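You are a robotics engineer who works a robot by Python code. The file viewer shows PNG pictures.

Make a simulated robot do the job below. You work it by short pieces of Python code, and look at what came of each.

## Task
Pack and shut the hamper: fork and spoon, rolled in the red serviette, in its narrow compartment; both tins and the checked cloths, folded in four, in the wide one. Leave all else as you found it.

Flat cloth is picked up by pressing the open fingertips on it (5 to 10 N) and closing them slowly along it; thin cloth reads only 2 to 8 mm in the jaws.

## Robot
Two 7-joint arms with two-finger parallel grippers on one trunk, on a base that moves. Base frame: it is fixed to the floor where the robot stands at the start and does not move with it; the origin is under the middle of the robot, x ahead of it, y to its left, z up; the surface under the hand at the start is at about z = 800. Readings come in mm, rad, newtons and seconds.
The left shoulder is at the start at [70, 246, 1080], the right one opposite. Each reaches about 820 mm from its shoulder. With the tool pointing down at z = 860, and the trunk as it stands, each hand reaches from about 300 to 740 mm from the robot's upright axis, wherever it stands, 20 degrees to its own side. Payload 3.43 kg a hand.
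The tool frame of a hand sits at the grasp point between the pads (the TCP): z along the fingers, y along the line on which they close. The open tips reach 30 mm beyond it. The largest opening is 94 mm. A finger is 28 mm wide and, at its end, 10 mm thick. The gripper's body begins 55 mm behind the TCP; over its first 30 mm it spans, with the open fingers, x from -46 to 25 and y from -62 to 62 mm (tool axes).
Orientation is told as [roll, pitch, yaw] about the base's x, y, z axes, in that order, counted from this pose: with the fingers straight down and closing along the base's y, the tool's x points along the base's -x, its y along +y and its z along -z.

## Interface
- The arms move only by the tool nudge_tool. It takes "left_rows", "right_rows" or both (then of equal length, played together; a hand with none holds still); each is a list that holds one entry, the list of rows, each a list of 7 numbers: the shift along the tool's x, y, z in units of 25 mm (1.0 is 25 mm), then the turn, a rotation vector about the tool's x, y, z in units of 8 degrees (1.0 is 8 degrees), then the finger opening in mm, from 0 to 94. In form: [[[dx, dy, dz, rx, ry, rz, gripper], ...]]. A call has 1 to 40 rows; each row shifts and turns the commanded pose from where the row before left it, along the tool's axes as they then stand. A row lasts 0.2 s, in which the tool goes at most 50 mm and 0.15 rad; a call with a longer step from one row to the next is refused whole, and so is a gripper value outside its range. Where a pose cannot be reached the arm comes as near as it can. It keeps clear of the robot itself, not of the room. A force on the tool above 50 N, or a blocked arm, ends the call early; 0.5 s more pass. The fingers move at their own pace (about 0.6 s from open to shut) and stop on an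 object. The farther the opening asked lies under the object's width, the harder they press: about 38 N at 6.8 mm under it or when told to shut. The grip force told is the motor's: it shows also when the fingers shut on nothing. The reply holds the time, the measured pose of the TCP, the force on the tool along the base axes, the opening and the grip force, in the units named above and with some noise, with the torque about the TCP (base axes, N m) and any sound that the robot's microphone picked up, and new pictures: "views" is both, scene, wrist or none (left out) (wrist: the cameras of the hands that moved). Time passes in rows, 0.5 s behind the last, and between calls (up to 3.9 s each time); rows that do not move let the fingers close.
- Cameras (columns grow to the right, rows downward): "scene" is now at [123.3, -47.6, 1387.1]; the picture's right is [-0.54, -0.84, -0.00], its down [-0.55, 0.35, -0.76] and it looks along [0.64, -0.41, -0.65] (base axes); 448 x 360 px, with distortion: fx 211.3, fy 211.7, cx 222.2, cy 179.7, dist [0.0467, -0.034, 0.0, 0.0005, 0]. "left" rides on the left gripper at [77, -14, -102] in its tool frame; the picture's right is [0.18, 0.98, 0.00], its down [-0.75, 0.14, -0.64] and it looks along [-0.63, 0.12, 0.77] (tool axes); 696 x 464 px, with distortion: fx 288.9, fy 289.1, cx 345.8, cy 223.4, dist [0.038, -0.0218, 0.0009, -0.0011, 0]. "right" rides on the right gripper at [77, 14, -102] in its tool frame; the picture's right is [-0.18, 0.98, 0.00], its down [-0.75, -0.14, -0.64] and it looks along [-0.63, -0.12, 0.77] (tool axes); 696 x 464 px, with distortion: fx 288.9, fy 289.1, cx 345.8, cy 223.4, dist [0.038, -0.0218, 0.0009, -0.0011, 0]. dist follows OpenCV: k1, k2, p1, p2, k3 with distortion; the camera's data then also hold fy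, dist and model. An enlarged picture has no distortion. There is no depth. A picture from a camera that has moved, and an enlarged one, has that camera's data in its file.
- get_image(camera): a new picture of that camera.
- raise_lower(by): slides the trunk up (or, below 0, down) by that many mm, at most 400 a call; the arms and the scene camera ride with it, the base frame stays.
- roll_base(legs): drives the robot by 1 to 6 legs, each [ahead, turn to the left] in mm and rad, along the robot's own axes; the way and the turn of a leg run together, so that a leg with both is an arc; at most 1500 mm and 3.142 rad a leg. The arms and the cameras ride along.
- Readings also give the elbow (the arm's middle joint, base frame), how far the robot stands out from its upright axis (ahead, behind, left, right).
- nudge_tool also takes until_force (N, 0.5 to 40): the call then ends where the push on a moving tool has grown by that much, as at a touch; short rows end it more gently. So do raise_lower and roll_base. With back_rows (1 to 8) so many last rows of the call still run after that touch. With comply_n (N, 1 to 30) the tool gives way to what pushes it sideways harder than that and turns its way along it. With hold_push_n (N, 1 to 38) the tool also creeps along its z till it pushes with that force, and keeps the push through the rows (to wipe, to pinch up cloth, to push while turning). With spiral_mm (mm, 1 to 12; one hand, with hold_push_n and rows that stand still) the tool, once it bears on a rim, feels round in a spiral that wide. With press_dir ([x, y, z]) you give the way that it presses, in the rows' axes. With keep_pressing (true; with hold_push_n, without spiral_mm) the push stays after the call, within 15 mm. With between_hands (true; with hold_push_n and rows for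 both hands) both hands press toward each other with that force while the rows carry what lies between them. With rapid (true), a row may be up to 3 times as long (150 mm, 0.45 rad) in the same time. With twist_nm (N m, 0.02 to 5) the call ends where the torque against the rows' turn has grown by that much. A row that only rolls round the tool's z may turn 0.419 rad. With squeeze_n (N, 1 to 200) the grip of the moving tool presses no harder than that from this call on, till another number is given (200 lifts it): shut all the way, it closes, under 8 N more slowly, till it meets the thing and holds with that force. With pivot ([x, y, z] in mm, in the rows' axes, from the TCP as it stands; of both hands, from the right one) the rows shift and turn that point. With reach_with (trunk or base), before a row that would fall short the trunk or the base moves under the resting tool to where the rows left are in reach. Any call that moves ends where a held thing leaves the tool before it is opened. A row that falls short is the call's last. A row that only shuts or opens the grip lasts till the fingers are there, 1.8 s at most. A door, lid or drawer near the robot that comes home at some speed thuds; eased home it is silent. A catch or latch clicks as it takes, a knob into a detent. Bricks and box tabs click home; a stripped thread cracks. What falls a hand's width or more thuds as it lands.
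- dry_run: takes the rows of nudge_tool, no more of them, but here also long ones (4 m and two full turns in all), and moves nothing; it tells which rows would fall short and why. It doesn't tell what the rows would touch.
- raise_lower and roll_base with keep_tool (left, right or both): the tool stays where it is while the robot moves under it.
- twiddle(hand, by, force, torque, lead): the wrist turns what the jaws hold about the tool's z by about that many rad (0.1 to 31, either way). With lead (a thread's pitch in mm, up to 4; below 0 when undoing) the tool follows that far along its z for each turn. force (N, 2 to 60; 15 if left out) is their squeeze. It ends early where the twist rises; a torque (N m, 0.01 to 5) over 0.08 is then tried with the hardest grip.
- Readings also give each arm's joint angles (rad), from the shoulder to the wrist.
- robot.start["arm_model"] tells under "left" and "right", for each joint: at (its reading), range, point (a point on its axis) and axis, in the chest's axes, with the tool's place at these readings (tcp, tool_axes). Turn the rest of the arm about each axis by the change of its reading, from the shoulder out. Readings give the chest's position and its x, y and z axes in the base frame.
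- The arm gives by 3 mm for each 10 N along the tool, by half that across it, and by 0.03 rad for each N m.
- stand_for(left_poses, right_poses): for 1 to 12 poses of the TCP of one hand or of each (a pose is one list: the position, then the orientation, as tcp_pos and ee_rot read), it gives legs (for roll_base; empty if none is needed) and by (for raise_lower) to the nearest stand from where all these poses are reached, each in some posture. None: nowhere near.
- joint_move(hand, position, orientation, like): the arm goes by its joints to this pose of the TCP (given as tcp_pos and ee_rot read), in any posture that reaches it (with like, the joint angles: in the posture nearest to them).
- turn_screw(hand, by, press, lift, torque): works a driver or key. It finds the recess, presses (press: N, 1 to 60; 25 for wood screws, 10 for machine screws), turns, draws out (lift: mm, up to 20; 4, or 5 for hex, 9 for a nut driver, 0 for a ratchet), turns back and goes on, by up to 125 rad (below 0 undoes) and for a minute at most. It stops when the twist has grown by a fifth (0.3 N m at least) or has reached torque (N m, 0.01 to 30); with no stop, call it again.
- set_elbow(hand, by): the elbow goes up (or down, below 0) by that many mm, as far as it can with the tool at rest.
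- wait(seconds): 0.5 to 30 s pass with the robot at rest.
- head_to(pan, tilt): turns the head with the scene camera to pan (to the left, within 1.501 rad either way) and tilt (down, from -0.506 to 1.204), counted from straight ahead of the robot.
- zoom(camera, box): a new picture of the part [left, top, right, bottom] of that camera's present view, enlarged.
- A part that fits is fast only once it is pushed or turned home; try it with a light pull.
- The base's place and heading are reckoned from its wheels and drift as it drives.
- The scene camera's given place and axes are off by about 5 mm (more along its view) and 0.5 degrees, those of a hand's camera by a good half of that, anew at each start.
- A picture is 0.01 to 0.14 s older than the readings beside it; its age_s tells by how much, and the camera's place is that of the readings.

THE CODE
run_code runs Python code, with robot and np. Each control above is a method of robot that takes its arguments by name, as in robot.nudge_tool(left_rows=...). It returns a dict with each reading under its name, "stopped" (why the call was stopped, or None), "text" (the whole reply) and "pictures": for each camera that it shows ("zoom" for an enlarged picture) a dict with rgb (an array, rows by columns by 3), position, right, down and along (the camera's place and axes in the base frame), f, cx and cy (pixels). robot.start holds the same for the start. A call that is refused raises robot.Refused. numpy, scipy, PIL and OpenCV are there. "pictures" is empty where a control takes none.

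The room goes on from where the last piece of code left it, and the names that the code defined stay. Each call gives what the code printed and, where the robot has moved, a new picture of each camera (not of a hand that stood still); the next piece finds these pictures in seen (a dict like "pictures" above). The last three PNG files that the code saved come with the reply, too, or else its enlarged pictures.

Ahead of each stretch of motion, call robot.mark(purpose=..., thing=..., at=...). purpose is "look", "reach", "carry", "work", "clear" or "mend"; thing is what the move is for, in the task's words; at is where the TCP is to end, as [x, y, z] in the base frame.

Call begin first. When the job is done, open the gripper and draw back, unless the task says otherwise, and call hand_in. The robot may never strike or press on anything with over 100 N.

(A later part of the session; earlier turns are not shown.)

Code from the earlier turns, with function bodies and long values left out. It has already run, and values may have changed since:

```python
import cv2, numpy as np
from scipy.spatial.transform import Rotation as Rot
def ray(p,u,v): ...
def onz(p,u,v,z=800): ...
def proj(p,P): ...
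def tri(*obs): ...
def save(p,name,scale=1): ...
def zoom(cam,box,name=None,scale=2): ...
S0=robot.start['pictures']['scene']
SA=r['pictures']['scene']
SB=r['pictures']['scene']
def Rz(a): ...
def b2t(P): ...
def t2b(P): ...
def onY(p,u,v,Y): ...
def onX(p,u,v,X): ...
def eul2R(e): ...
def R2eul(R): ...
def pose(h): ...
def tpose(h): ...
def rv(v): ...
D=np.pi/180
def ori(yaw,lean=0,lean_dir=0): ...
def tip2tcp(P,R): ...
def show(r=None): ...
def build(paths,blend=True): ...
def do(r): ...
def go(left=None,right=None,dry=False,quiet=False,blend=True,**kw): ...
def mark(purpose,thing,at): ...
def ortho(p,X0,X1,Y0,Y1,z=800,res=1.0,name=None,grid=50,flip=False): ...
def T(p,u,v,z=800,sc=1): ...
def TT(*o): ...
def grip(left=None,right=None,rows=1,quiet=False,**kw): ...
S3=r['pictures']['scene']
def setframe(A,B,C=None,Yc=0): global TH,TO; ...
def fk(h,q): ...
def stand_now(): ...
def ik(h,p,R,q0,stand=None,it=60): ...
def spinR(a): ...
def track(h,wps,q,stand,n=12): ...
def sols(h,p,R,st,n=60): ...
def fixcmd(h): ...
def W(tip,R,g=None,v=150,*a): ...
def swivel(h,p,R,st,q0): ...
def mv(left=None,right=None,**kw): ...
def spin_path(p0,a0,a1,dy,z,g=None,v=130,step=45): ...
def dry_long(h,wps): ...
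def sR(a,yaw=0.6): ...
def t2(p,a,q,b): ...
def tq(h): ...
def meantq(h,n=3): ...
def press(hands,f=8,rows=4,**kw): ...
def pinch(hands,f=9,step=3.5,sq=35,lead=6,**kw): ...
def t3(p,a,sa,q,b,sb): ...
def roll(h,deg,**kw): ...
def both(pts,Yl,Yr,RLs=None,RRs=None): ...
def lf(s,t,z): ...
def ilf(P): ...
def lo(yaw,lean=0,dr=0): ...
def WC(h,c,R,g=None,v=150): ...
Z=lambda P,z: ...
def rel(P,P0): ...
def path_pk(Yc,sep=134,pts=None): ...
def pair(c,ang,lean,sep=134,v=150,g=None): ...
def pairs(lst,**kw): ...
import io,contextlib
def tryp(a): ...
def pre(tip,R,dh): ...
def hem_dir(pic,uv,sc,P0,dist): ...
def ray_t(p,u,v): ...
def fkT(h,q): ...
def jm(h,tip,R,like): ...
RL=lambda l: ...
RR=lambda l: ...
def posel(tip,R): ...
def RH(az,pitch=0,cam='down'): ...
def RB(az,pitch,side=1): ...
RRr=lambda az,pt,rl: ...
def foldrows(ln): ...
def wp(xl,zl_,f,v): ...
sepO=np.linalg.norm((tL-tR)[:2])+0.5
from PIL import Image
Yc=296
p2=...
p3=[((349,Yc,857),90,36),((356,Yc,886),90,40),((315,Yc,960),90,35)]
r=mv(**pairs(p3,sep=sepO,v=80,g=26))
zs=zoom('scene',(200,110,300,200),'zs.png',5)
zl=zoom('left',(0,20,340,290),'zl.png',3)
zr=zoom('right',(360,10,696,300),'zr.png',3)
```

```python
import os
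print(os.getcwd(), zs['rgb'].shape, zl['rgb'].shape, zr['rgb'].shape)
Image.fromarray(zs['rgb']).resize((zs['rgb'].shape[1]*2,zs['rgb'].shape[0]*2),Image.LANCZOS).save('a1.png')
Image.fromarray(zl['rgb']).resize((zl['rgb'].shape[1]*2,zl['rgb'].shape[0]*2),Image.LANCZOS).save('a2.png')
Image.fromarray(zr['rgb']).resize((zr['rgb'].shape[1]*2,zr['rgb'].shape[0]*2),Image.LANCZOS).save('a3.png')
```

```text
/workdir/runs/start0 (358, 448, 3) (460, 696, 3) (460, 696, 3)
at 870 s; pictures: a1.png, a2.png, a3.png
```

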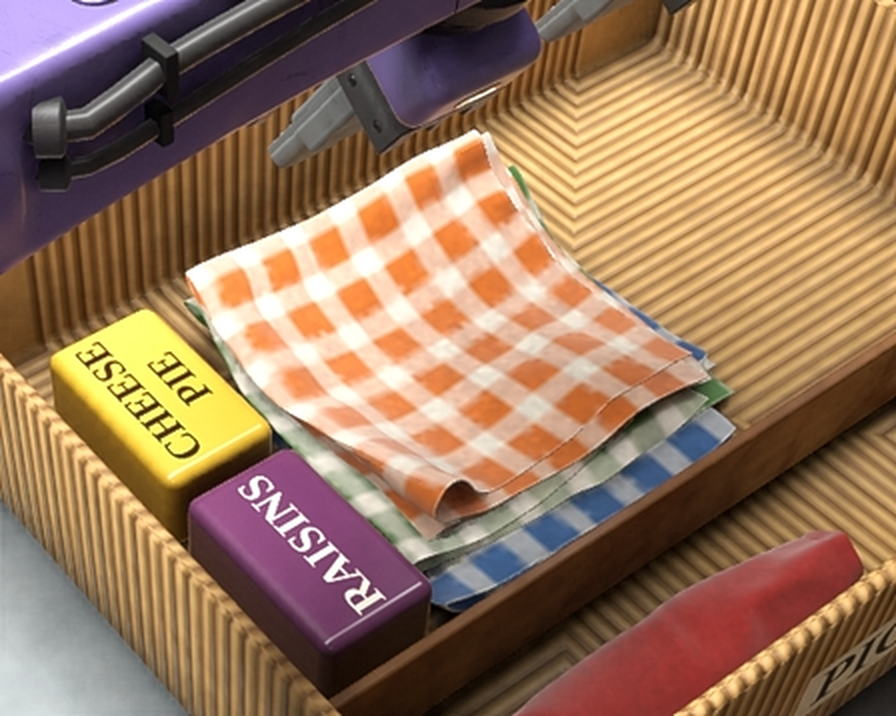

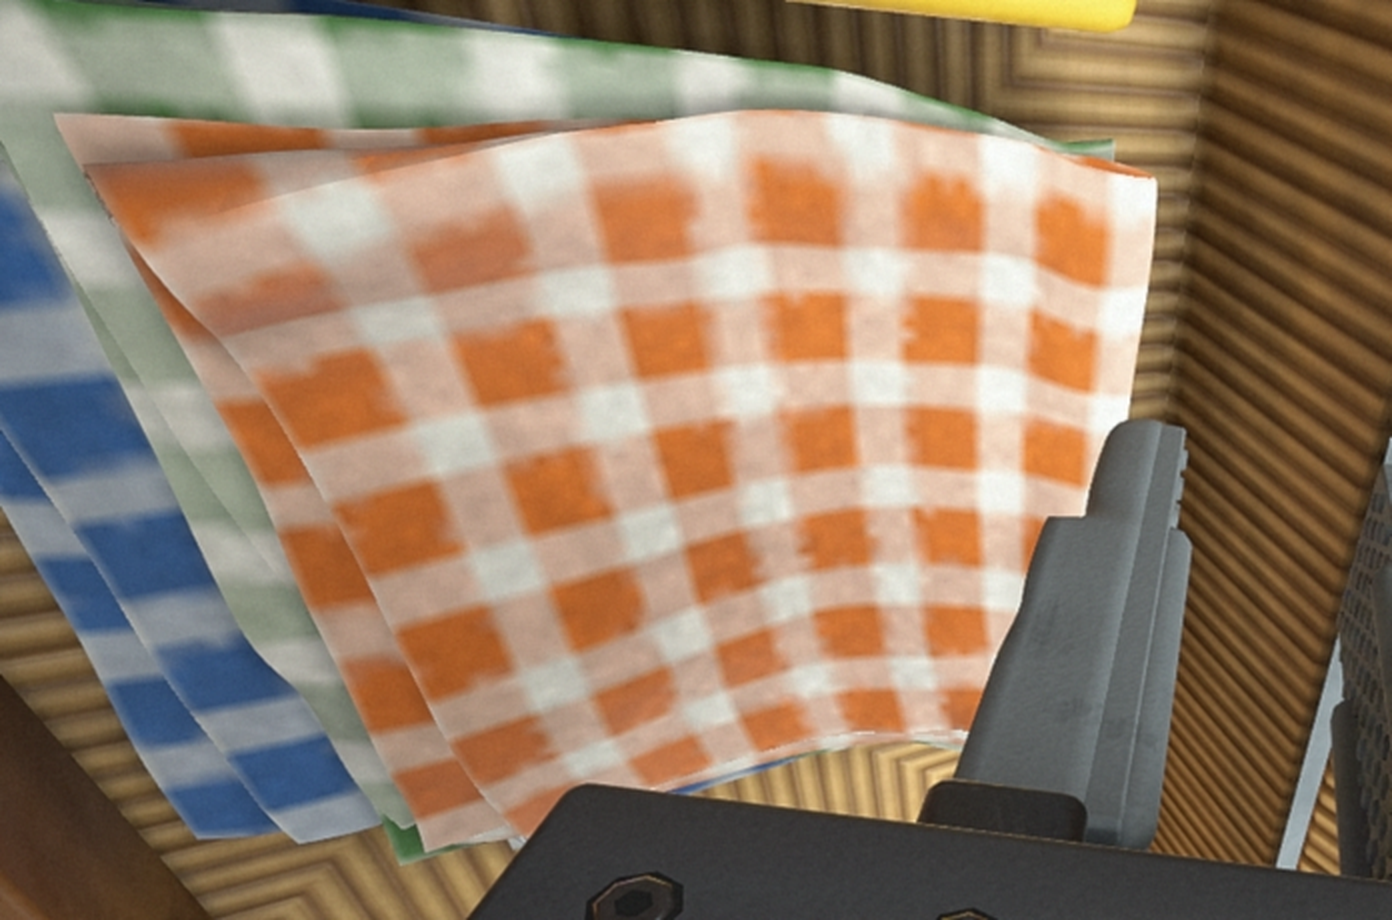

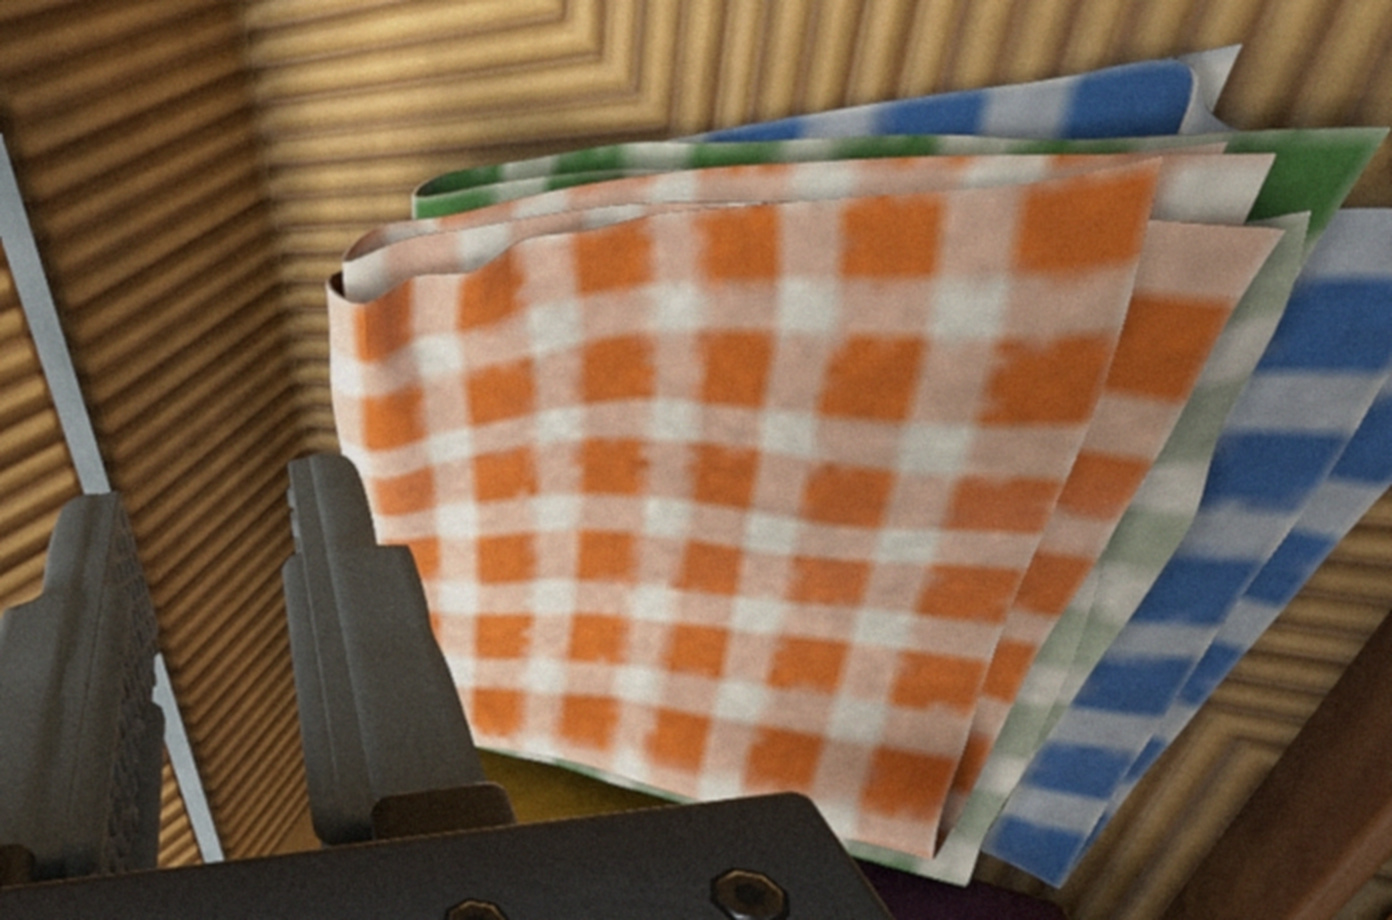

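```python
print('far-left',t3(zs,(188,272),2,zl,(1156,179),2))
print('far-right',t3(zs,(478,131),2,zr,(332,282),2))
print('near-right top',t3(zs,(692,355),2,zr,(1161,158),2))
print('near-right 2',t3(zs,(711,377),2,zr,(1283,231),2))
print('near-left bottom',t3(zs,(433,539),2,zl,(56,115),2))
print('near-left top bulge',t3(zs,(455,481),2,zl,(150,250),2))
print('green far-left',t3(zs,(185,301),2,zl,(1113,141),2))
print('green far-right',t3(zs,(513,167),2,zr,(413,197),2))
print(robot.start['arm_model']['left'])
print([k for k in r.keys()])
```

```text
far-left (array([339.5, 391.8, 869.2]), [2.0, 2.0])
far-right (array([344.3, 217.2, 863.4]), [1.5, 1.5])
near-right top (array([200.9, 207.8, 822.2]), [1.9, 1.9])
near-right 2 (array([182.3, 217.6, 829.2]), [2.3, 2.3])
near-left bottom (array([181. , 382.9, 832.5]), [3.4, 3.4])
near-left top bulge (array([186.9, 370.1, 853.6]), [4.6, 4.6])
green far-left (array([336.8, 395.2, 855.7]), [1.7, 1.7])
green far-right (array([331.1, 203.9, 844.5]), [2.1, 2.1])
{'at': [2.19144, -0.16301, 0.79552, 1.09205, -0.13282, -1.50116, 1.26083], 'range': [[-1.15192, 2.96706], [-0.40143, 2.56563], [-2.56563, 2.56563], [0.03491, 2.51327], [-2.86234, 2.86234], [-2.86234, 2.86234], [-3.00197, 3.00197]], 'point': [[69.9, 177.3, 0.0], [69.9, 246.5, 0.0], [139.6, 232.4, 49.9], [311.5, 178.7, 147.3], [397.7, 109.1, 139.0], [545.0, -50.2, 70.7], [545.0, -50.3, 15.7]], 'axis': [[0.0, -1.0, 0.0002], [-0.5817, 0.0002, 0.8134], [-0.8026, 0.1621, -0.574], [0.5078, 0.6905, -0.5151], [-0.6475, 0.7003, 0.3005], [-0.8249, -0.2631, 0.5004], [-0.0005, 0.0023, 1.0]], 'slides': [False, False, False, False, False, False, False], 'tcp': [545.1, -50.6, -119.3], 'tool_axes': [[-1.0, -0.0002, -0.0005], [-0.0002, 1.0, -0.0023], [0.0005, -0.0023, -1.0]]}
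['stopped', 'text', 'clock', 'left_tcp_pos', 'left_ee_rot', 'left_wrist_force', 'left_torque', 'left_grip_width', 'left_gripper_force', 'left_joint angles', 'left_elbow', 'right_tcp_pos', 'right_ee_rot', 'right_wrist_force', 'right_torque', 'right_grip_width', 'right_gripper_force', 'right_joint angles', 'right_elbow', "left joints allow a turn about the tool's z of", "right joints allow a turn about the tool's z of", 'trunk travel left (down, up)', 'robot x, y, heading', 'stands out', 'chest position', 'chest axes', 'head pan, tilt', 'pictures']
at 870 s; pictures: none, as the robot has not moved
```

```python
fs=sorted(os.listdir('.'),key=lambda f:os.path.getmtime(f)); print(len(fs)); print(fs[:60]); print(fs[-20:])
pics={k:v for k,v in globals().items() if isinstance(v,dict) and 'rgb' in v}
for k,v in pics.items():
    print(k,v['rgb'].shape,np.round(b2t(np.array(v['position']))),np.round(b2t(np.array(v['position'])+np.array(v['along'])*100)-b2t(np.array(v['position']))))
```

```text
36
['now.json', 'printed.txt', 'z1.png', 'z2.png', 'z3.png', 'z4.png', 'g1.png', 'g2.png', 'g3.png', 'o.png', 'z5.png', 'z8.png', 'z7.png', 'z6.png', 'z9.png', 'c.png', 'b.png', 'a.png', 's.png', 'l.png', 'r.png', 'ol.png', 'or.png', 'os.png', 'z.png', 'zs.png', 'zl.png', 'pics', 'zr.png', 'a1.png', 'a2.png', 'a3.png', '.shown', '.new', '.mark', '.link']
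['b.png', 'a.png', 's.png', 'l.png', 'r.png', 'ol.png', 'or.png', 'os.png', 'z.png', 'zs.png', 'zl.png', 'pics', 'zr.png', 'a1.png', 'a2.png', 'a3.png', '.shown', '.new', '.mark', '.link']
S0 (360, 448, 3) [ 935.  542. 1387.] [-75.  10. -65.]
L0 (464, 696, 3) [ 616.  411. 1062.] [-52. -38. -77.]
zb (358, 448, 3) [-312.  777. 1375.] [ 62.   1. -78.]
zc (460, 696, 3) [ 143. 1032.  969.] [ 62. -51.  60.]
SA (360, 448, 3) [ 963.  459. 1402.] [-53. -67. -52.]
SB (360, 448, 3) [ 957.  598. 1402.] [-59.  61. -52.]
pr (464, 696, 3) [ 227.  148. 1059.] [ 54.  63. -56.]
pl (464, 696, 3) [ 226.  444. 1059.] [ 54. -63. -56.]
SC (360, 448, 3) [ 950.  525. 1364.] [-54.  -5. -84.]
z1 (460, 696, 3) [ 198.  628. 1311.] [ 16.  36. -92.]
z2 (460, 696, 3) [ 331. 1186. 1116.] [ 55.  33. -77.]
z3 (358, 448, 3) [ -98.  779. 1375.] [ 62.   0. -78.]
p (464, 696, 3) [124. 843. 973.] [ 63.  10. -77.]
R1 (464, 696, 3) [490. 746. 983.] [ -7. -63. -77.]
L1 (464, 696, 3) [ 493.  328. 1006.] [  7. -64. -77.]
S1 (360, 448, 3) [ 950.  525. 1364.] [-54.  -5. -84.]
z4 (358, 448, 3) [ -98.  779. 1375.] [ 62.   0. -78.]
S2 (360, 448, 3) [ 950.  524. 1364.] [-54.  -5. -84.]
S3 (360, 448, 3) [  -0. -450. 1393.] [-50.  62. -60.]
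R3 (464, 696, 3) [-197. -336. 1102.] [-63.  10. -77.]
z5 (358, 448, 3) [ -98.  781. 1435.] [ 62.   1. -78.]
z6 (460, 696, 3) [189. 705. 959.] [ 37.  52. -77.]
S4 (360, 448, 3) [-167.  544. 1372.] [ 62.   1. -78.]
za (358, 448, 3) [-312.  777. 1373.] [ 62.   1. -78.]
R4 (464, 696, 3) [   9.  359. 1102.] [ 63. -10. -77.]
L4 (464, 696, 3) [   5.  731. 1103.] [ 63.  13. -77.]
L5 (464, 696, 3) [ 116.  422. 1002.] [ 63.  14. -76.]
R6 (464, 696, 3) [ 20. 785. 976.] [ 63. -11. -77.]
L6 (464, 696, 3) [ 211.  909. 1052.] [ 63.  13. -77.]
R7 (464, 696, 3) [  28.  639. 1007.] [ 64.  -5. -77.]
zs (358, 448, 3) [-123.  704. 1374.] [ 50. -36. -78.]
R8 (464, 696, 3) [ -2. 754. 962.] [ 63. -11. -77.]
L8 (464, 696, 3) [167. 726. 962.] [ 63.  13. -77.]
R9 (464, 696, 3) [ -1. 781. 953.] [ 63.   1. -78.]
L9 (464, 696, 3) [165. 821. 948.] [ 63. -14. -76.]
q1 (460, 696, 3) [375. 641. 934.] [ 61. -18. -77.]
q2 (358, 448, 3) [ -98.  779. 1374.] [ 62.   0. -78.]
R10 (464, 696, 3) [ -34.  645. 1034.] [ 63.   3. -78.]
L10 (464, 696, 3) [ 252.  849. 1000.] [ 63.  13. -77.]
S5 (360, 448, 3) [-312.  777. 1373.] [ 62.   1. -78.]
R11 (464, 696, 3) [-201.  703. 1035.] [ 94. -10. -33.]
L11 (464, 696, 3) [  19.  855. 1082.] [ 63.  13. -77.]
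L12 (464, 696, 3) [ -4. 769. 964.] [ 62.  14. -77.]
zl (460, 696, 3) [ 226.  444. 1059.] [ 54. -63. -56.]
R13 (464, 696, 3) [197. 869. 993.] [-64.   6. -77.]
R14 (464, 696, 3) [  87.  298. 1055.] [  4.  63. -78.]
B1 (358, 448, 3) [-312.  777. 1374.] [ 62.   1. -78.]
G1 (358, 448, 3) [-312.  777. 1374.] [ 62.   1. -78.]
O1 (358, 448, 3) [-312.  777. 1373.] [ 62.   1. -78.]
S6 (360, 448, 3) [-101.  779. 1374.] [ 62.   0. -78.]
B2 (358, 448, 3) [-101.  779. 1374.] [ 62.   0. -78.]
G2 (358, 448, 3) [-101.  779. 1374.] [ 62.   0. -78.]
O2 (358, 448, 3) [-101.  779. 1374.] [ 62.   0. -78.]
R15 (464, 696, 3) [377. 634. 982.] [ 63. -11. -77.]
R16 (464, 696, 3) [378. 666. 935.] [ 61. -19. -77.]
q3 (460, 696, 3) [ 172.  663. 1077.] [ 34.  59. -73.]
q4 (358, 448, 3) [ -98.  779. 1373.] [ 62.   0. -78.]
q5 (358, 448, 3) [ -98.  779. 1373.] [ 62.   0. -78.]
q6 (460, 696, 3) [ 90. 649. 888.] [ 83.  43. -35.]
ps (360, 448, 3) [-123.  704. 1374.] [ 50. -36. -78.]
z7 (358, 448, 3) [ -98.  781. 1436.] [ 62.   1. -78.]
g1 (358, 448, 3) [-120.  707. 1375.] [ 51. -35. -78.]
g2 (460, 696, 3) [344. 950. 933.] [ 65.   9. -76.]
g3 (460, 696, 3) [ 207.  553. 1130.] [ 12.  64. -76.]
zk (460, 696, 3) [ 208.  553. 1130.] [ 12.  64. -76.]
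z8 (460, 696, 3) [ 168. 1073. 1063.] [ 37. -52. -77.]
z9 (358, 448, 3) [ -98.  781. 1436.] [ 62.   1. -78.]
zD (460, 696, 3) [ 282.  568. 1094.] [  7.  70. -71.]
zr (460, 696, 3) [ 227.  148. 1059.] [ 54.  63. -56.]
zr2 (460, 696, 3) [286. 816. 957.] [21. 85. 49.]
zr_prev (460, 696, 3) [185. 800. 967.] [77. 42. 49.]
zp (460, 696, 3) [173. 712. 985.] [77. 42. 49.]
zr_a (460, 696, 3) [240. 849. 970.] [73.  6. 68.]
at 870 s; pictures: none, as the robot has not moved
```

```python
save(S0,'a1.png',3); save(SA,'a2.png',3); save(S3,'a3.png',3)
```

```text
at 870 s; pictures: a1.png, a2.png, a3.png
```

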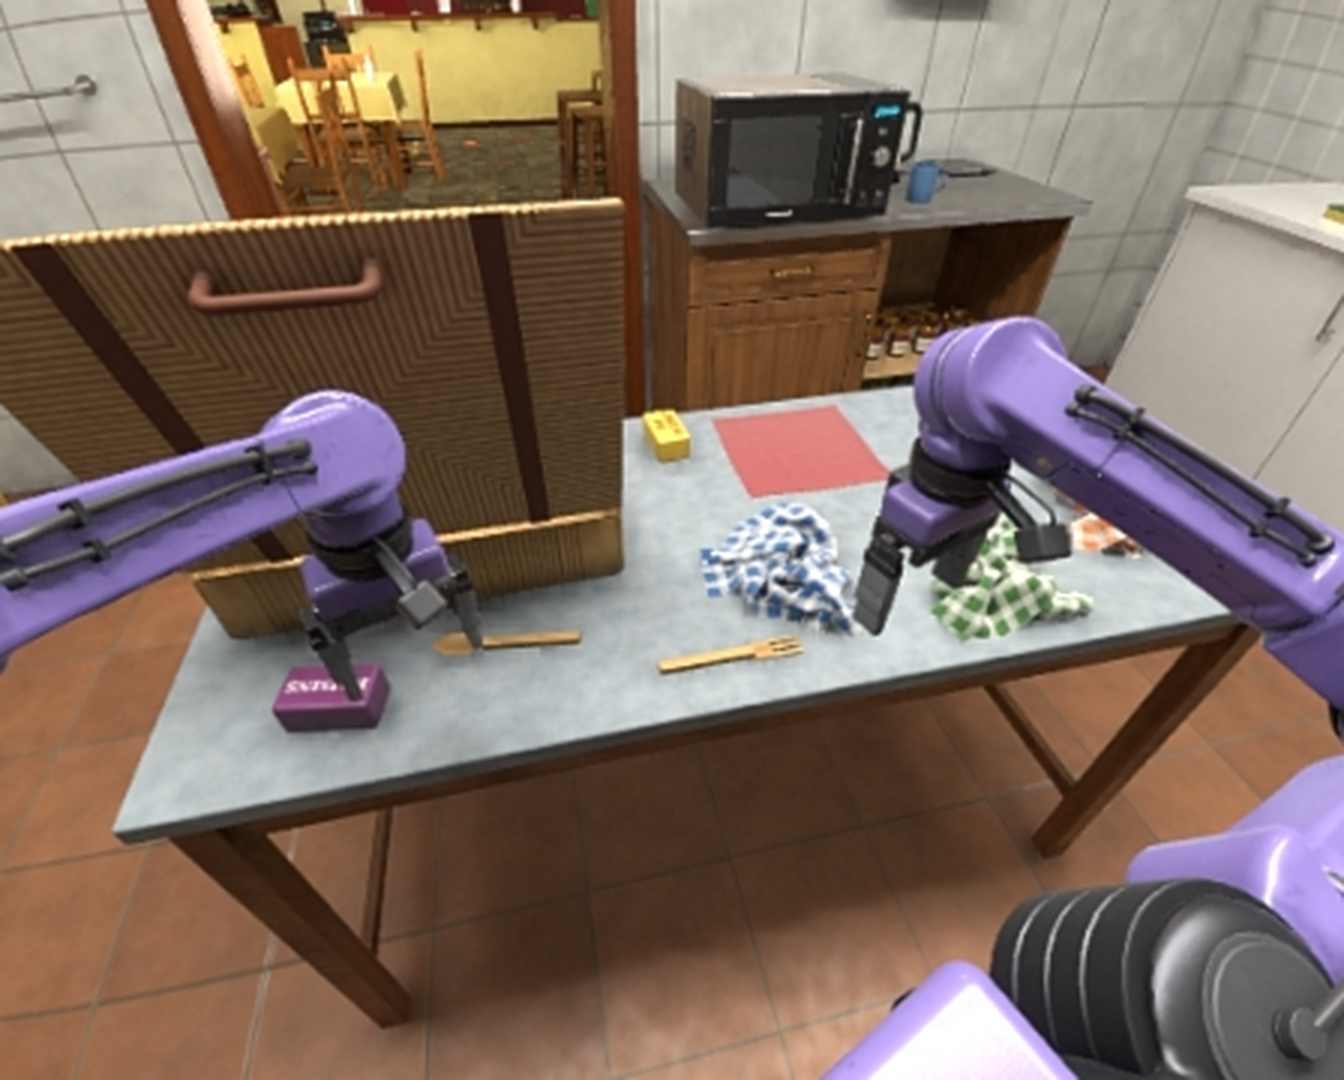

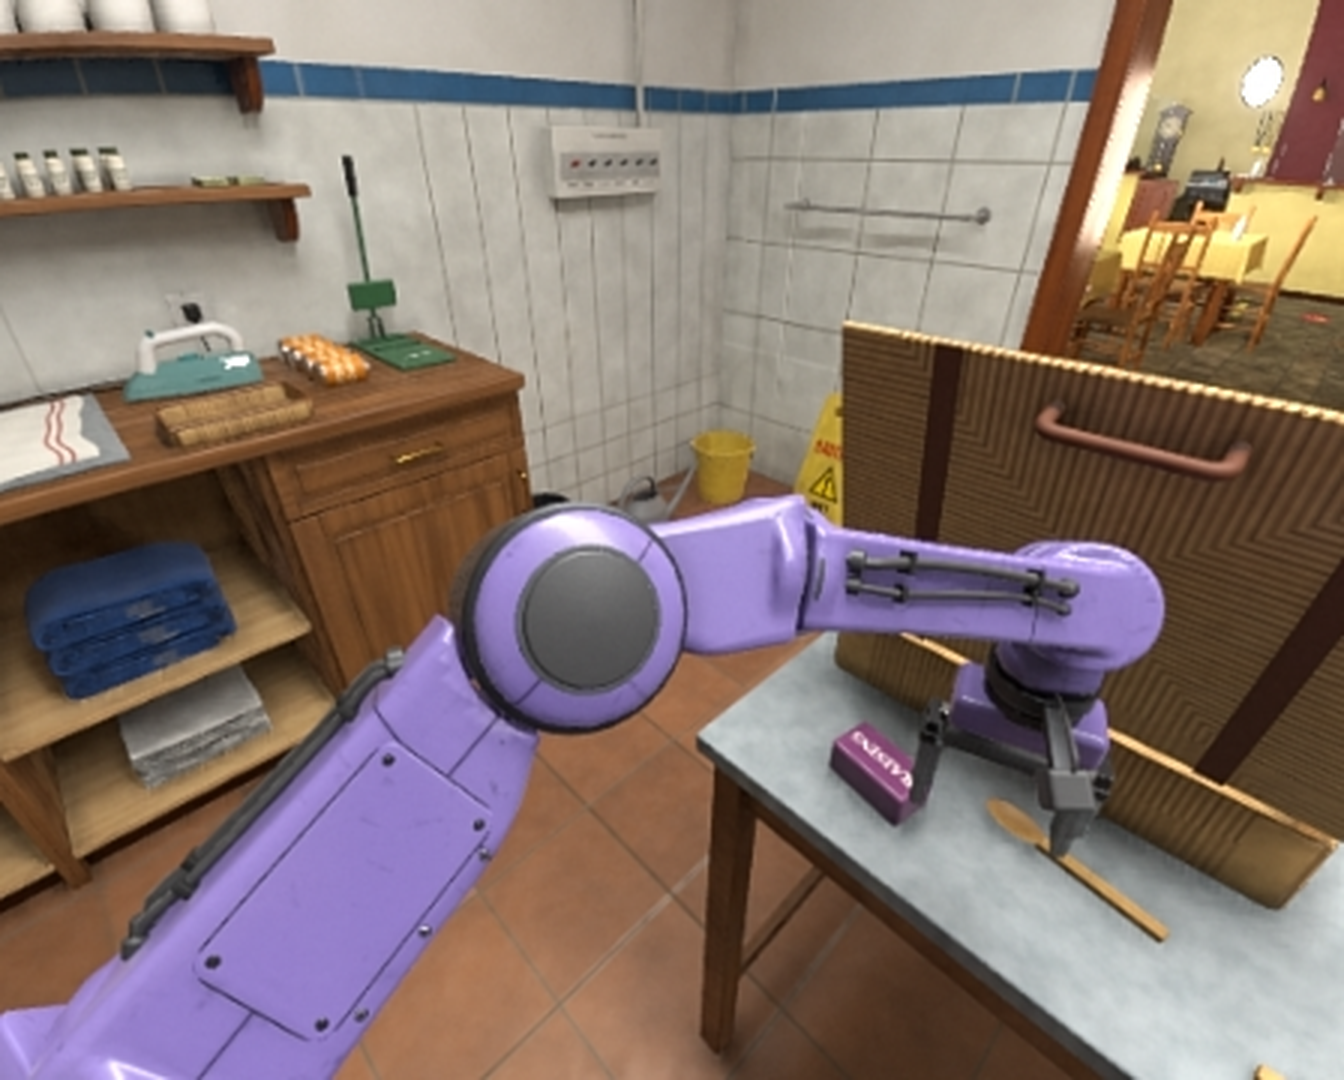

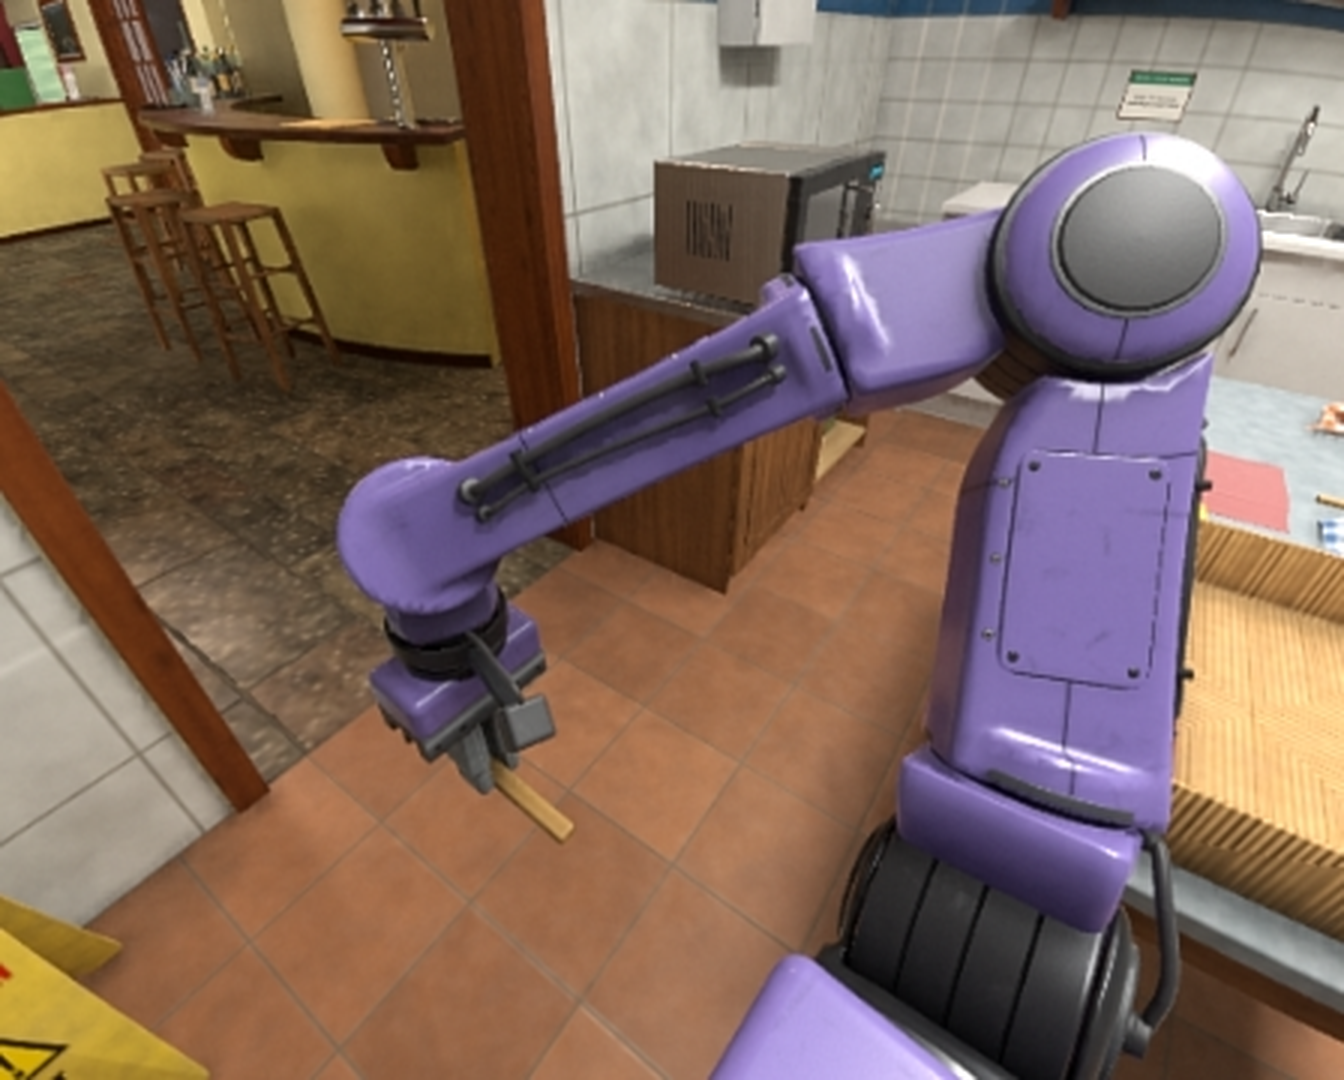

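```python
def crop(p,box,sc,name):
    im=Image.fromarray(p['rgb']).crop(box); im=im.resize((im.width*sc,im.height*sc),Image.BICUBIC); im.save(name)
crop(S0,(50,55,220,125),8,'a1.png'); crop(SA,(275,95,448,175),8,'a2.png'); crop(SB,(0,40,200,200),6,'a3.png')
print(r['stands out'],r['trunk travel left (down, up)'],r['chest position'],r['chest axes'])
```

```text
[790.0, 270.0, 310.0, 400.0] [-662.0, 178.0] [1070.2, -760.5, 1081.9] [[-0.4792, 0.8777, 0.0], [-0.8777, -0.4792, 0.0003], [0.0003, 0.0002, 1.0]]
at 870 s; pictures: a1.png, a2.png, a3.png
```

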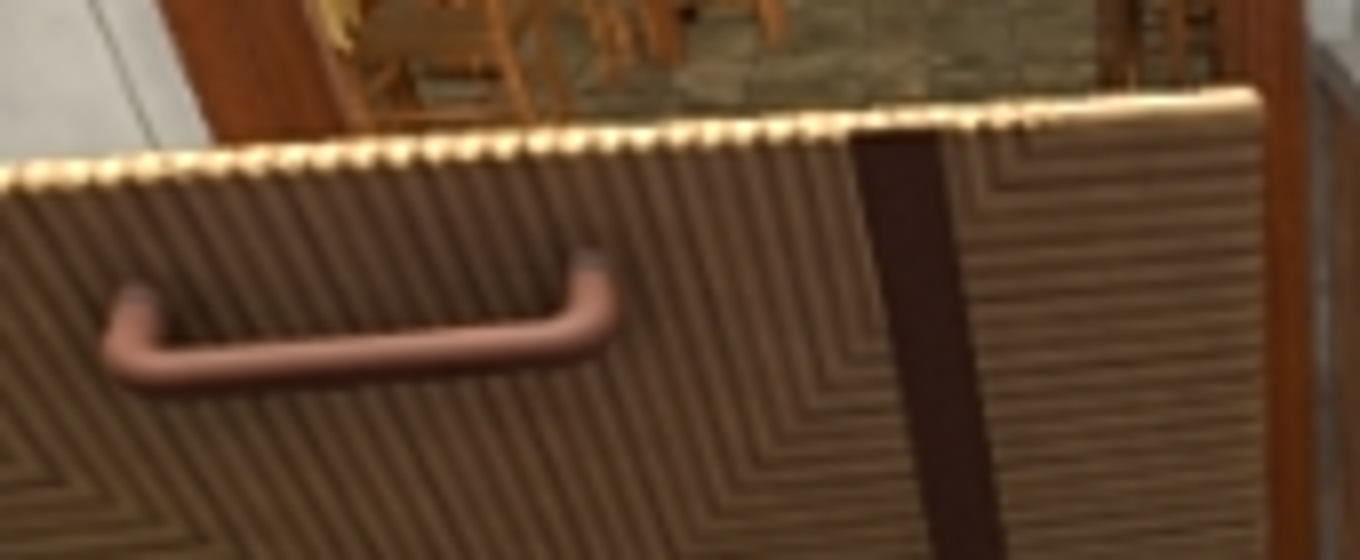

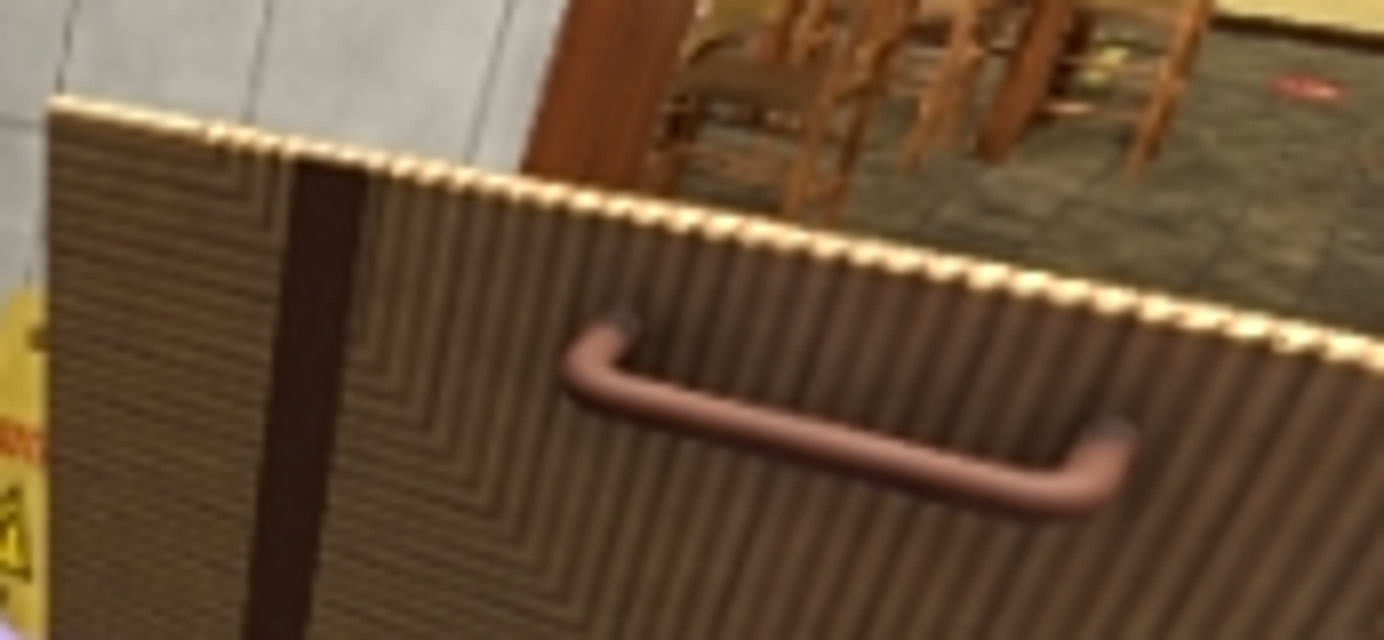

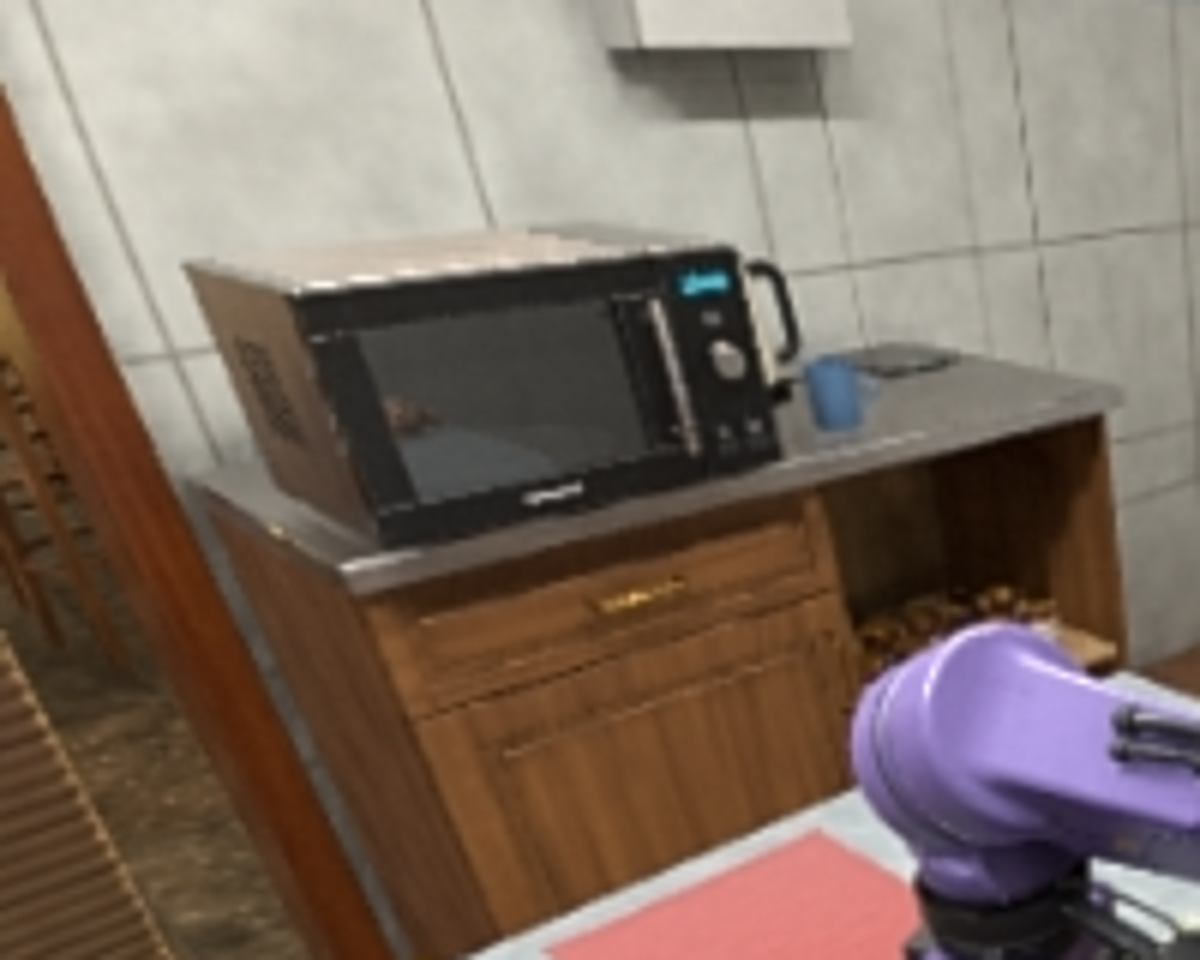

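```python
from scipy.optimize import least_squares
def c0(x,y): return np.array([50+x/8-.5,55+y/8-.5])
def cA(x,y): return np.array([275+x/8-.5,95+y/8-.5])
def f3(x,y): return np.array([x/3-.5,y/3-.5])
def P_(p,P): return proj(p,t2b(np.array([P],float)))[0]
def res(x):
    Xh,al,Ln,Y0,Y1,s,hl,h=x[:8]; t=x[8:]; zh=898
    d=np.array([np.sin(al*D),0,np.cos(al*D)]); n=np.array([np.cos(al*D),0,-np.sin(al*D)]); H=np.array([Xh,0,zh]); ey=np.array([0,1,0]); Ym=(Y0+Y1)/2
    o=[P_(S0,H+d*Ln+ey*Y1)-c0(1258,108),P_(SA,H+d*Ln+ey*Y0)-cA(50,108),
       P_(S0,H+d*s+ey*(Ym+hl))-c0(595,272),P_(S0,H+d*s+ey*(Ym-hl))-c0(137,305),
       P_(SA,H+d*s+ey*(Ym+hl))-cA(1113,440),P_(SA,H+d*s+ey*(Ym-hl))-cA(618,330),
       P_(S0,H+d*s+n*h+ey*t[0])-c0(200,366),P_(S0,H+d*s+n*h+ey*t[1])-c0(520,340),
       P_(SA,H+d*s+n*h+ey*t[2])-cA(680,408),P_(SA,H+d*s+n*h+ey*t[3])-cA(1020,492),
       P_(S0,H+ey*Y1)-f3(622,512),P_(S0,H+ey*Y0)-f3(188,575),P_(S0,[Xh-4,Y1,800])-f3(622,572),
       P_(S0,H+d*Ln+ey*t[4])-c0(0,190),P_(SA,H+d*Ln+ey*t[5])-cA(1380,365)]
    return np.concatenate(o)
sol=least_squares(res,[405,15,370,30,515,335,70,40,230,320,230,320,150,400])
print(sol.x, np.round(sol.fun,1))
ps=robot.get_image(camera='scene')['pictures']['scene']
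zs=zoom('scene',(120,0,330,170),'a1.png',2.5)
save(ps,'a2.png',3)
```

```text
[334.   14.  374.2  75.5 573.6 337.8  60.3  30.1 290.7 371.6 300.2 378.8 252.6 427. ] [-0.2  2.9  4.4 -2.  -1.   1.2 -1.3 -0.8 -1.8  0.9 -1.5 -1.3 -0.  -0.7  0.   0.9  0.2 -0.8 -0.2  0.5  2.8  3.5  0.5 -5.6  3.7  2.  -0.1 -2.3 -0.2  0.9]
at 870 s; pictures: a1.png, a2.png
```

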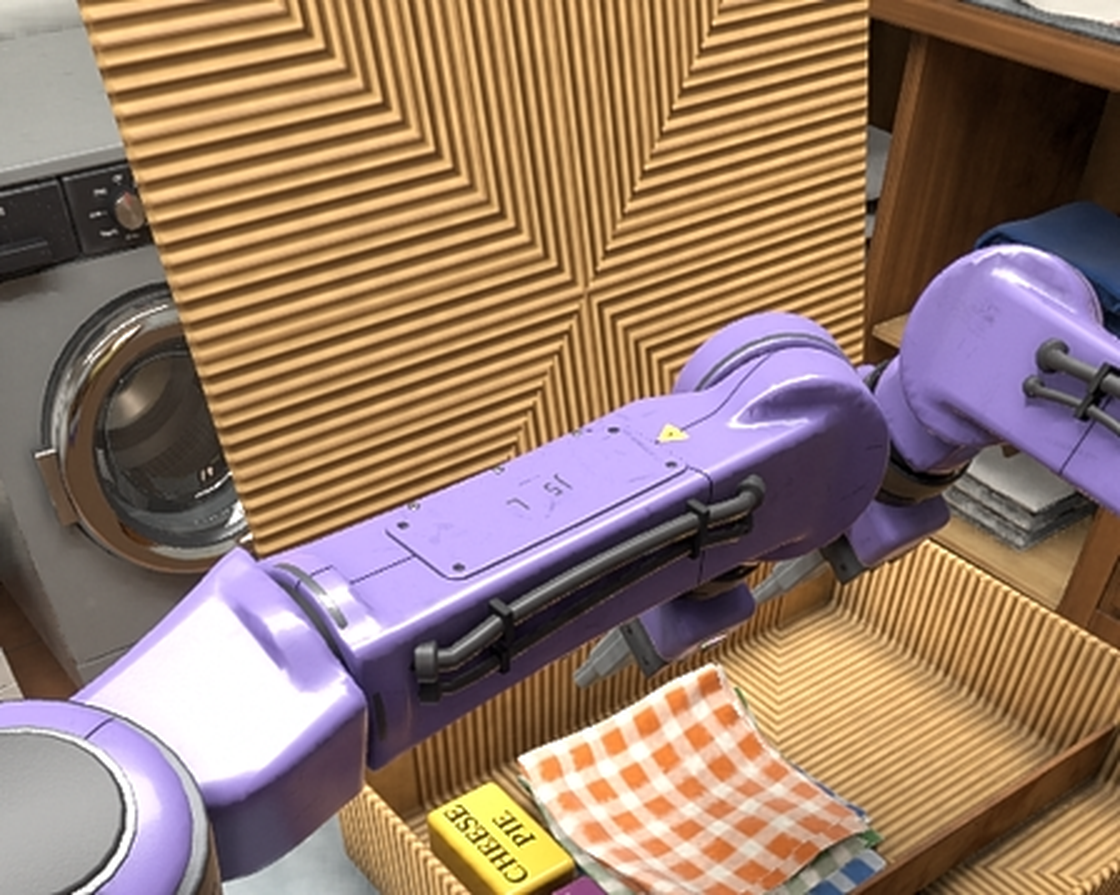

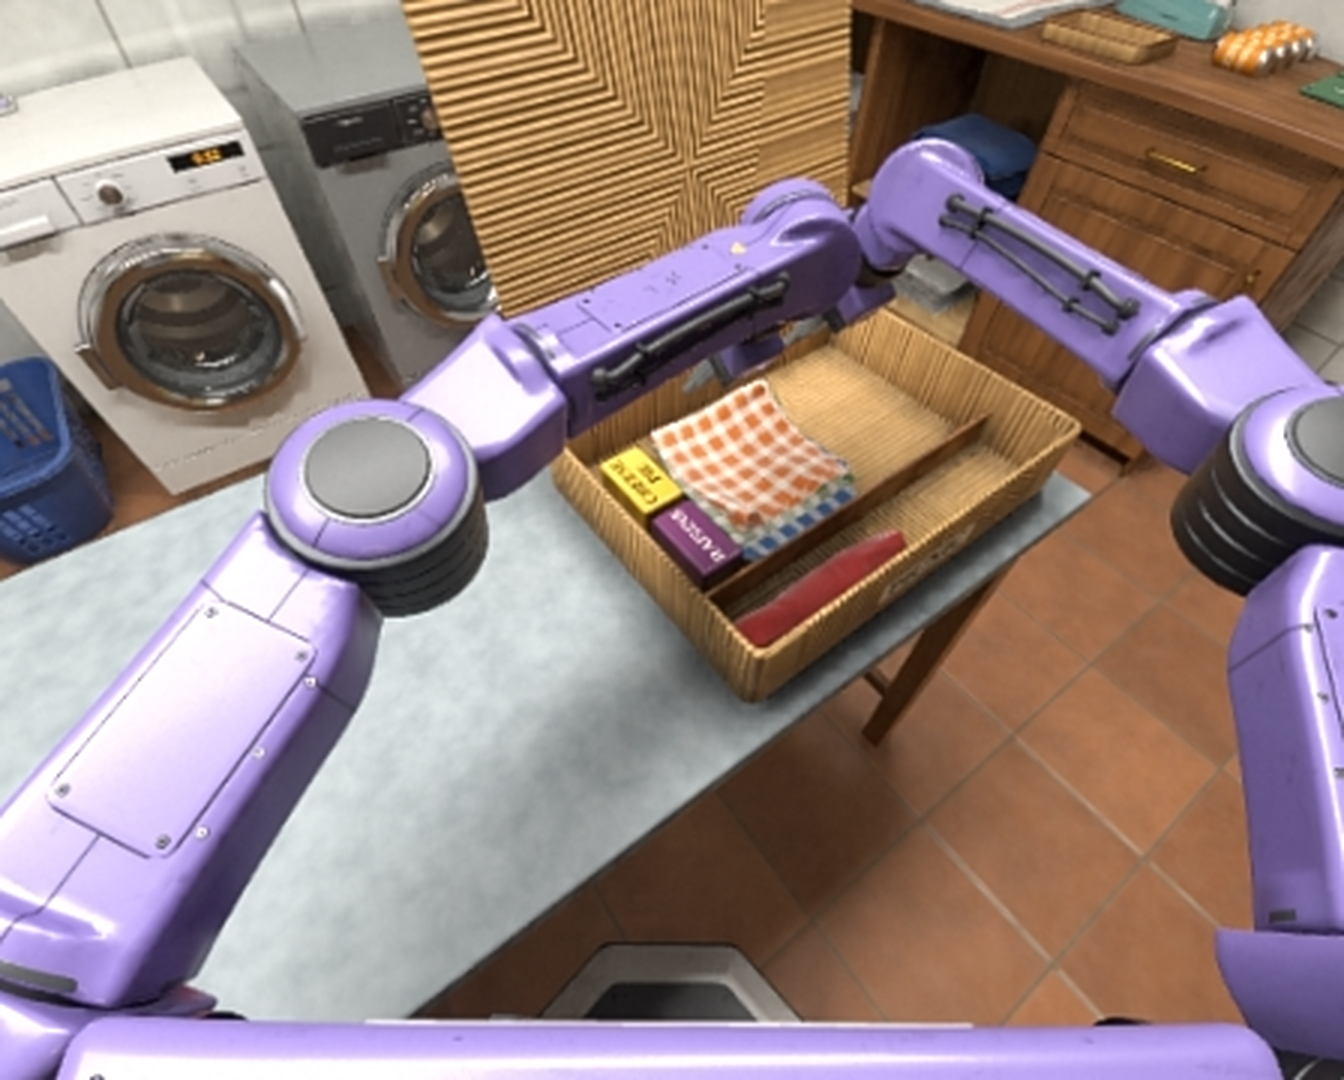

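```python
def res(x):
    Xh,al,Ln,Y0,Y1,s,hl,h,yaw,zh=x[:10]; t=x[10:]
    Q=Rz(yaw*D); 
    d=Q@np.array([np.sin(al*D),0,np.cos(al*D)]); n=Q@np.array([np.cos(al*D),0,-np.sin(al*D)]); H=Q@np.array([Xh,0,zh]); ey=Q@np.array([0,1,0]); Ym=(Y0+Y1)/2
    o=[P_(S0,H+d*Ln+ey*Y1)-c0(1258,108),P_(SA,H+d*Ln+ey*Y0)-cA(50,108),
       P_(S0,H+d*s+ey*(Ym+hl))-c0(595,272),P_(S0,H+d*s+ey*(Ym-hl))-c0(137,305),
       P_(SA,H+d*s+ey*(Ym+hl))-cA(1113,440),P_(SA,H+d*s+ey*(Ym-hl))-cA(618,330),
       P_(S0,H+d*s+n*h+ey*t[0])-c0(200,366),P_(S0,H+d*s+n*h+ey*t[1])-c0(520,340),
       P_(SA,H+d*s+n*h+ey*t[2])-cA(680,408),P_(SA,H+d*s+n*h+ey*t[3])-cA(1020,492),
       P_(S0,H+ey*Y1)-f3(622,512),P_(S0,H+ey*Y0)-f3(188,575),P_(S0,Q@np.array([Xh-8,Y1,800]))-f3(622,572),
       P_(S0,H+d*Ln+ey*t[4])-c0(0,190),P_(SA,H+d*Ln+ey*t[5])-cA(1380,365),[(zh-895)/3]]
    return np.concatenate(o)
sol=least_squares(res,[405,15,370,30,515,335,70,40,0,897,230,320,230,320,150,400])
print(np.round(sol.x,1), np.round(sol.fun,1))
# present lid: edges in the zoom (scale 2.5), hamper corners in the scene picture
def zp_(x,y): return (x/2.5-.5,y/2.5-.5)
for Y in (503,508):
    print('left edge',[np.round(onY(zs,*zp_(*q),Y)) for q in ((76,0),(160,270),(253,545))])
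for Y in (16,22):
    print('right edge',[np.round(onY(zs,*zp_(*q),Y)) for q in ((872,0),(864,350))])
for nm,q in dict(nl=(757,657),nr=(1083,426),fl=(545,432),hl=(538,414)).items(): print(nm,np.round(T(ps,*f3(*q),z=895)))
print(np.round(T(zs,*zp_(925,540),z=895)))
```

```text
[369.8  15.8 382.3  48.  530.  347.8  56.2  28.1   5.7 896.8 252.6 329.  258.6 333.3 219.9 382.2] [-0.1  0.4  0.6  0.2 -0.8  0.3 -0.5  0.   0.4  0.6  0.5  0.1 -0.  -0.   0.   0.3  0.1 -0.2  0.  -0.1 -0.2  0.8 -0.3  0.4  0.6 -1.7 -0.1 -0.8 -0.1  0.2  0.6]
left edge [array([ 498.,  503., 1245.]), array([ 475.,  503., 1146.]), array([ 433.,  503., 1019.])]
left edge [array([ 482.,  508., 1249.]), array([ 460.,  508., 1152.]), array([ 419.,  508., 1027.])]
right edge [array([ 483.,   16., 1189.]), array([432.,  16., 998.])]
right edge [array([ 477.,   22., 1190.]), array([ 427.,   22., 1001.])]
nl [ 39. 494. 895.]
nr [ 45.  16. 895.]
fl [388. 502. 895.]
hl [419. 494. 895.]
[334.  19. 895.]
at 870 s; pictures: none, as the robot has not moved
```

```python
HG=np.array([405.,0,897.])
def dL(th): return np.array([-np.cos(th*D),0,np.sin(th*D)])
def nL(th): return np.array([np.sin(th*D),0,np.cos(th*D)])
def Redge(th,dia=0,s=1):
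    """fingers toward -Y (turned by dia toward the hinge), closing along the lid's normal"""
    z=np.array([0,-1.,0])*np.cos(dia*D)-dL(th)*np.sin(dia*D); y=s*nL(th); return np.stack([np.cross(y,z),y,z],1)
def Pedge(th,rad,Y,off=2): return HG+dL(th)*rad+nL(th)*off+np.array([0,Y,0])
def dry_info(**a):
    b=io.StringIO()
    with contextlib.redirect_stdout(b): d=go(dry=True,**a)
    return b.getvalue()[:600]
for s in (1,-1):
  for rad in (250,300):
    for dia in (0,-20):
        R1_=Redge(105.8,dia,s); Rc=tpose('left')[1]
        from scipy.spatial.transform import Slerp
        sl=Slerp([0,1],Rot.from_matrix([Rc,R1_]))
        L=[W((335,470,1030),sl(0.35).as_matrix(),30,170),W((400,550,1100),sl(0.75).as_matrix(),34,170),W(Pedge(105.8,rad,545),R1_,36,150),W(Pedge(105.8,rad,487),R1_,36,100)]
        A=[W(Pedge(t,rad,487),Redge(t,dia,s),36,150) for t in np.linspace(105.8,10,9)[1:]]
        print(s,rad,dia,dry_info(left=L+A))
```

```text
1 250 0 dry 31 rows: ['every row is in reach']

1 250 -20 dry 33 rows: ['every row is in reach']

1 300 0 dry 35 rows: ['every row is in reach']

1 300 -20 dry 36 rows: ['every row is in reach']

-1 250 0 dry 37 rows: ['left hand would fall short: row 34, 35, 36, 37 (row 34: joint 5, 7 at its end (1 is at the shoulder); short by 20.0 mm and 0.087 rad; another posture of the arm reaches the last pose; with reach_with the robot looks for a place from which the rows are in reach)']

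-1 250 -20 dry 36 rows: ["left hand would fall short: row 15, 16, 17, 18, 19, 20, 21 (row 15: the arm would meet the robot's body; short by 17.0 mm and 0.122 rad; another posture of the arm reaches the last pose; with reach_with the robot looks for a place from which the rows are in reach)"]

-1 300 0 dry 40 rows: ['left hand would fall short: row 37, 38, 39, 40 (row 37: joint 5, 7 at its end (1 is at the shoulder); short by 20.0 mm and 0.07 rad; another posture of the arm reaches the last pose; with reach_with the robot looks for a place from which the rows are in reach)']

-1 300 -20 dry 38 rows: ["left hand would fall short: row 14, 15, 16, 17, 18, 19, 20, 21 (row 14: the arm would meet the robot's body; short by 11.0 mm and 0.07 rad; another posture of the arm reaches the last pose; with reach_with the robot looks for a place from which the rows are in reach)"]
at 870 s; pictures: scene
```

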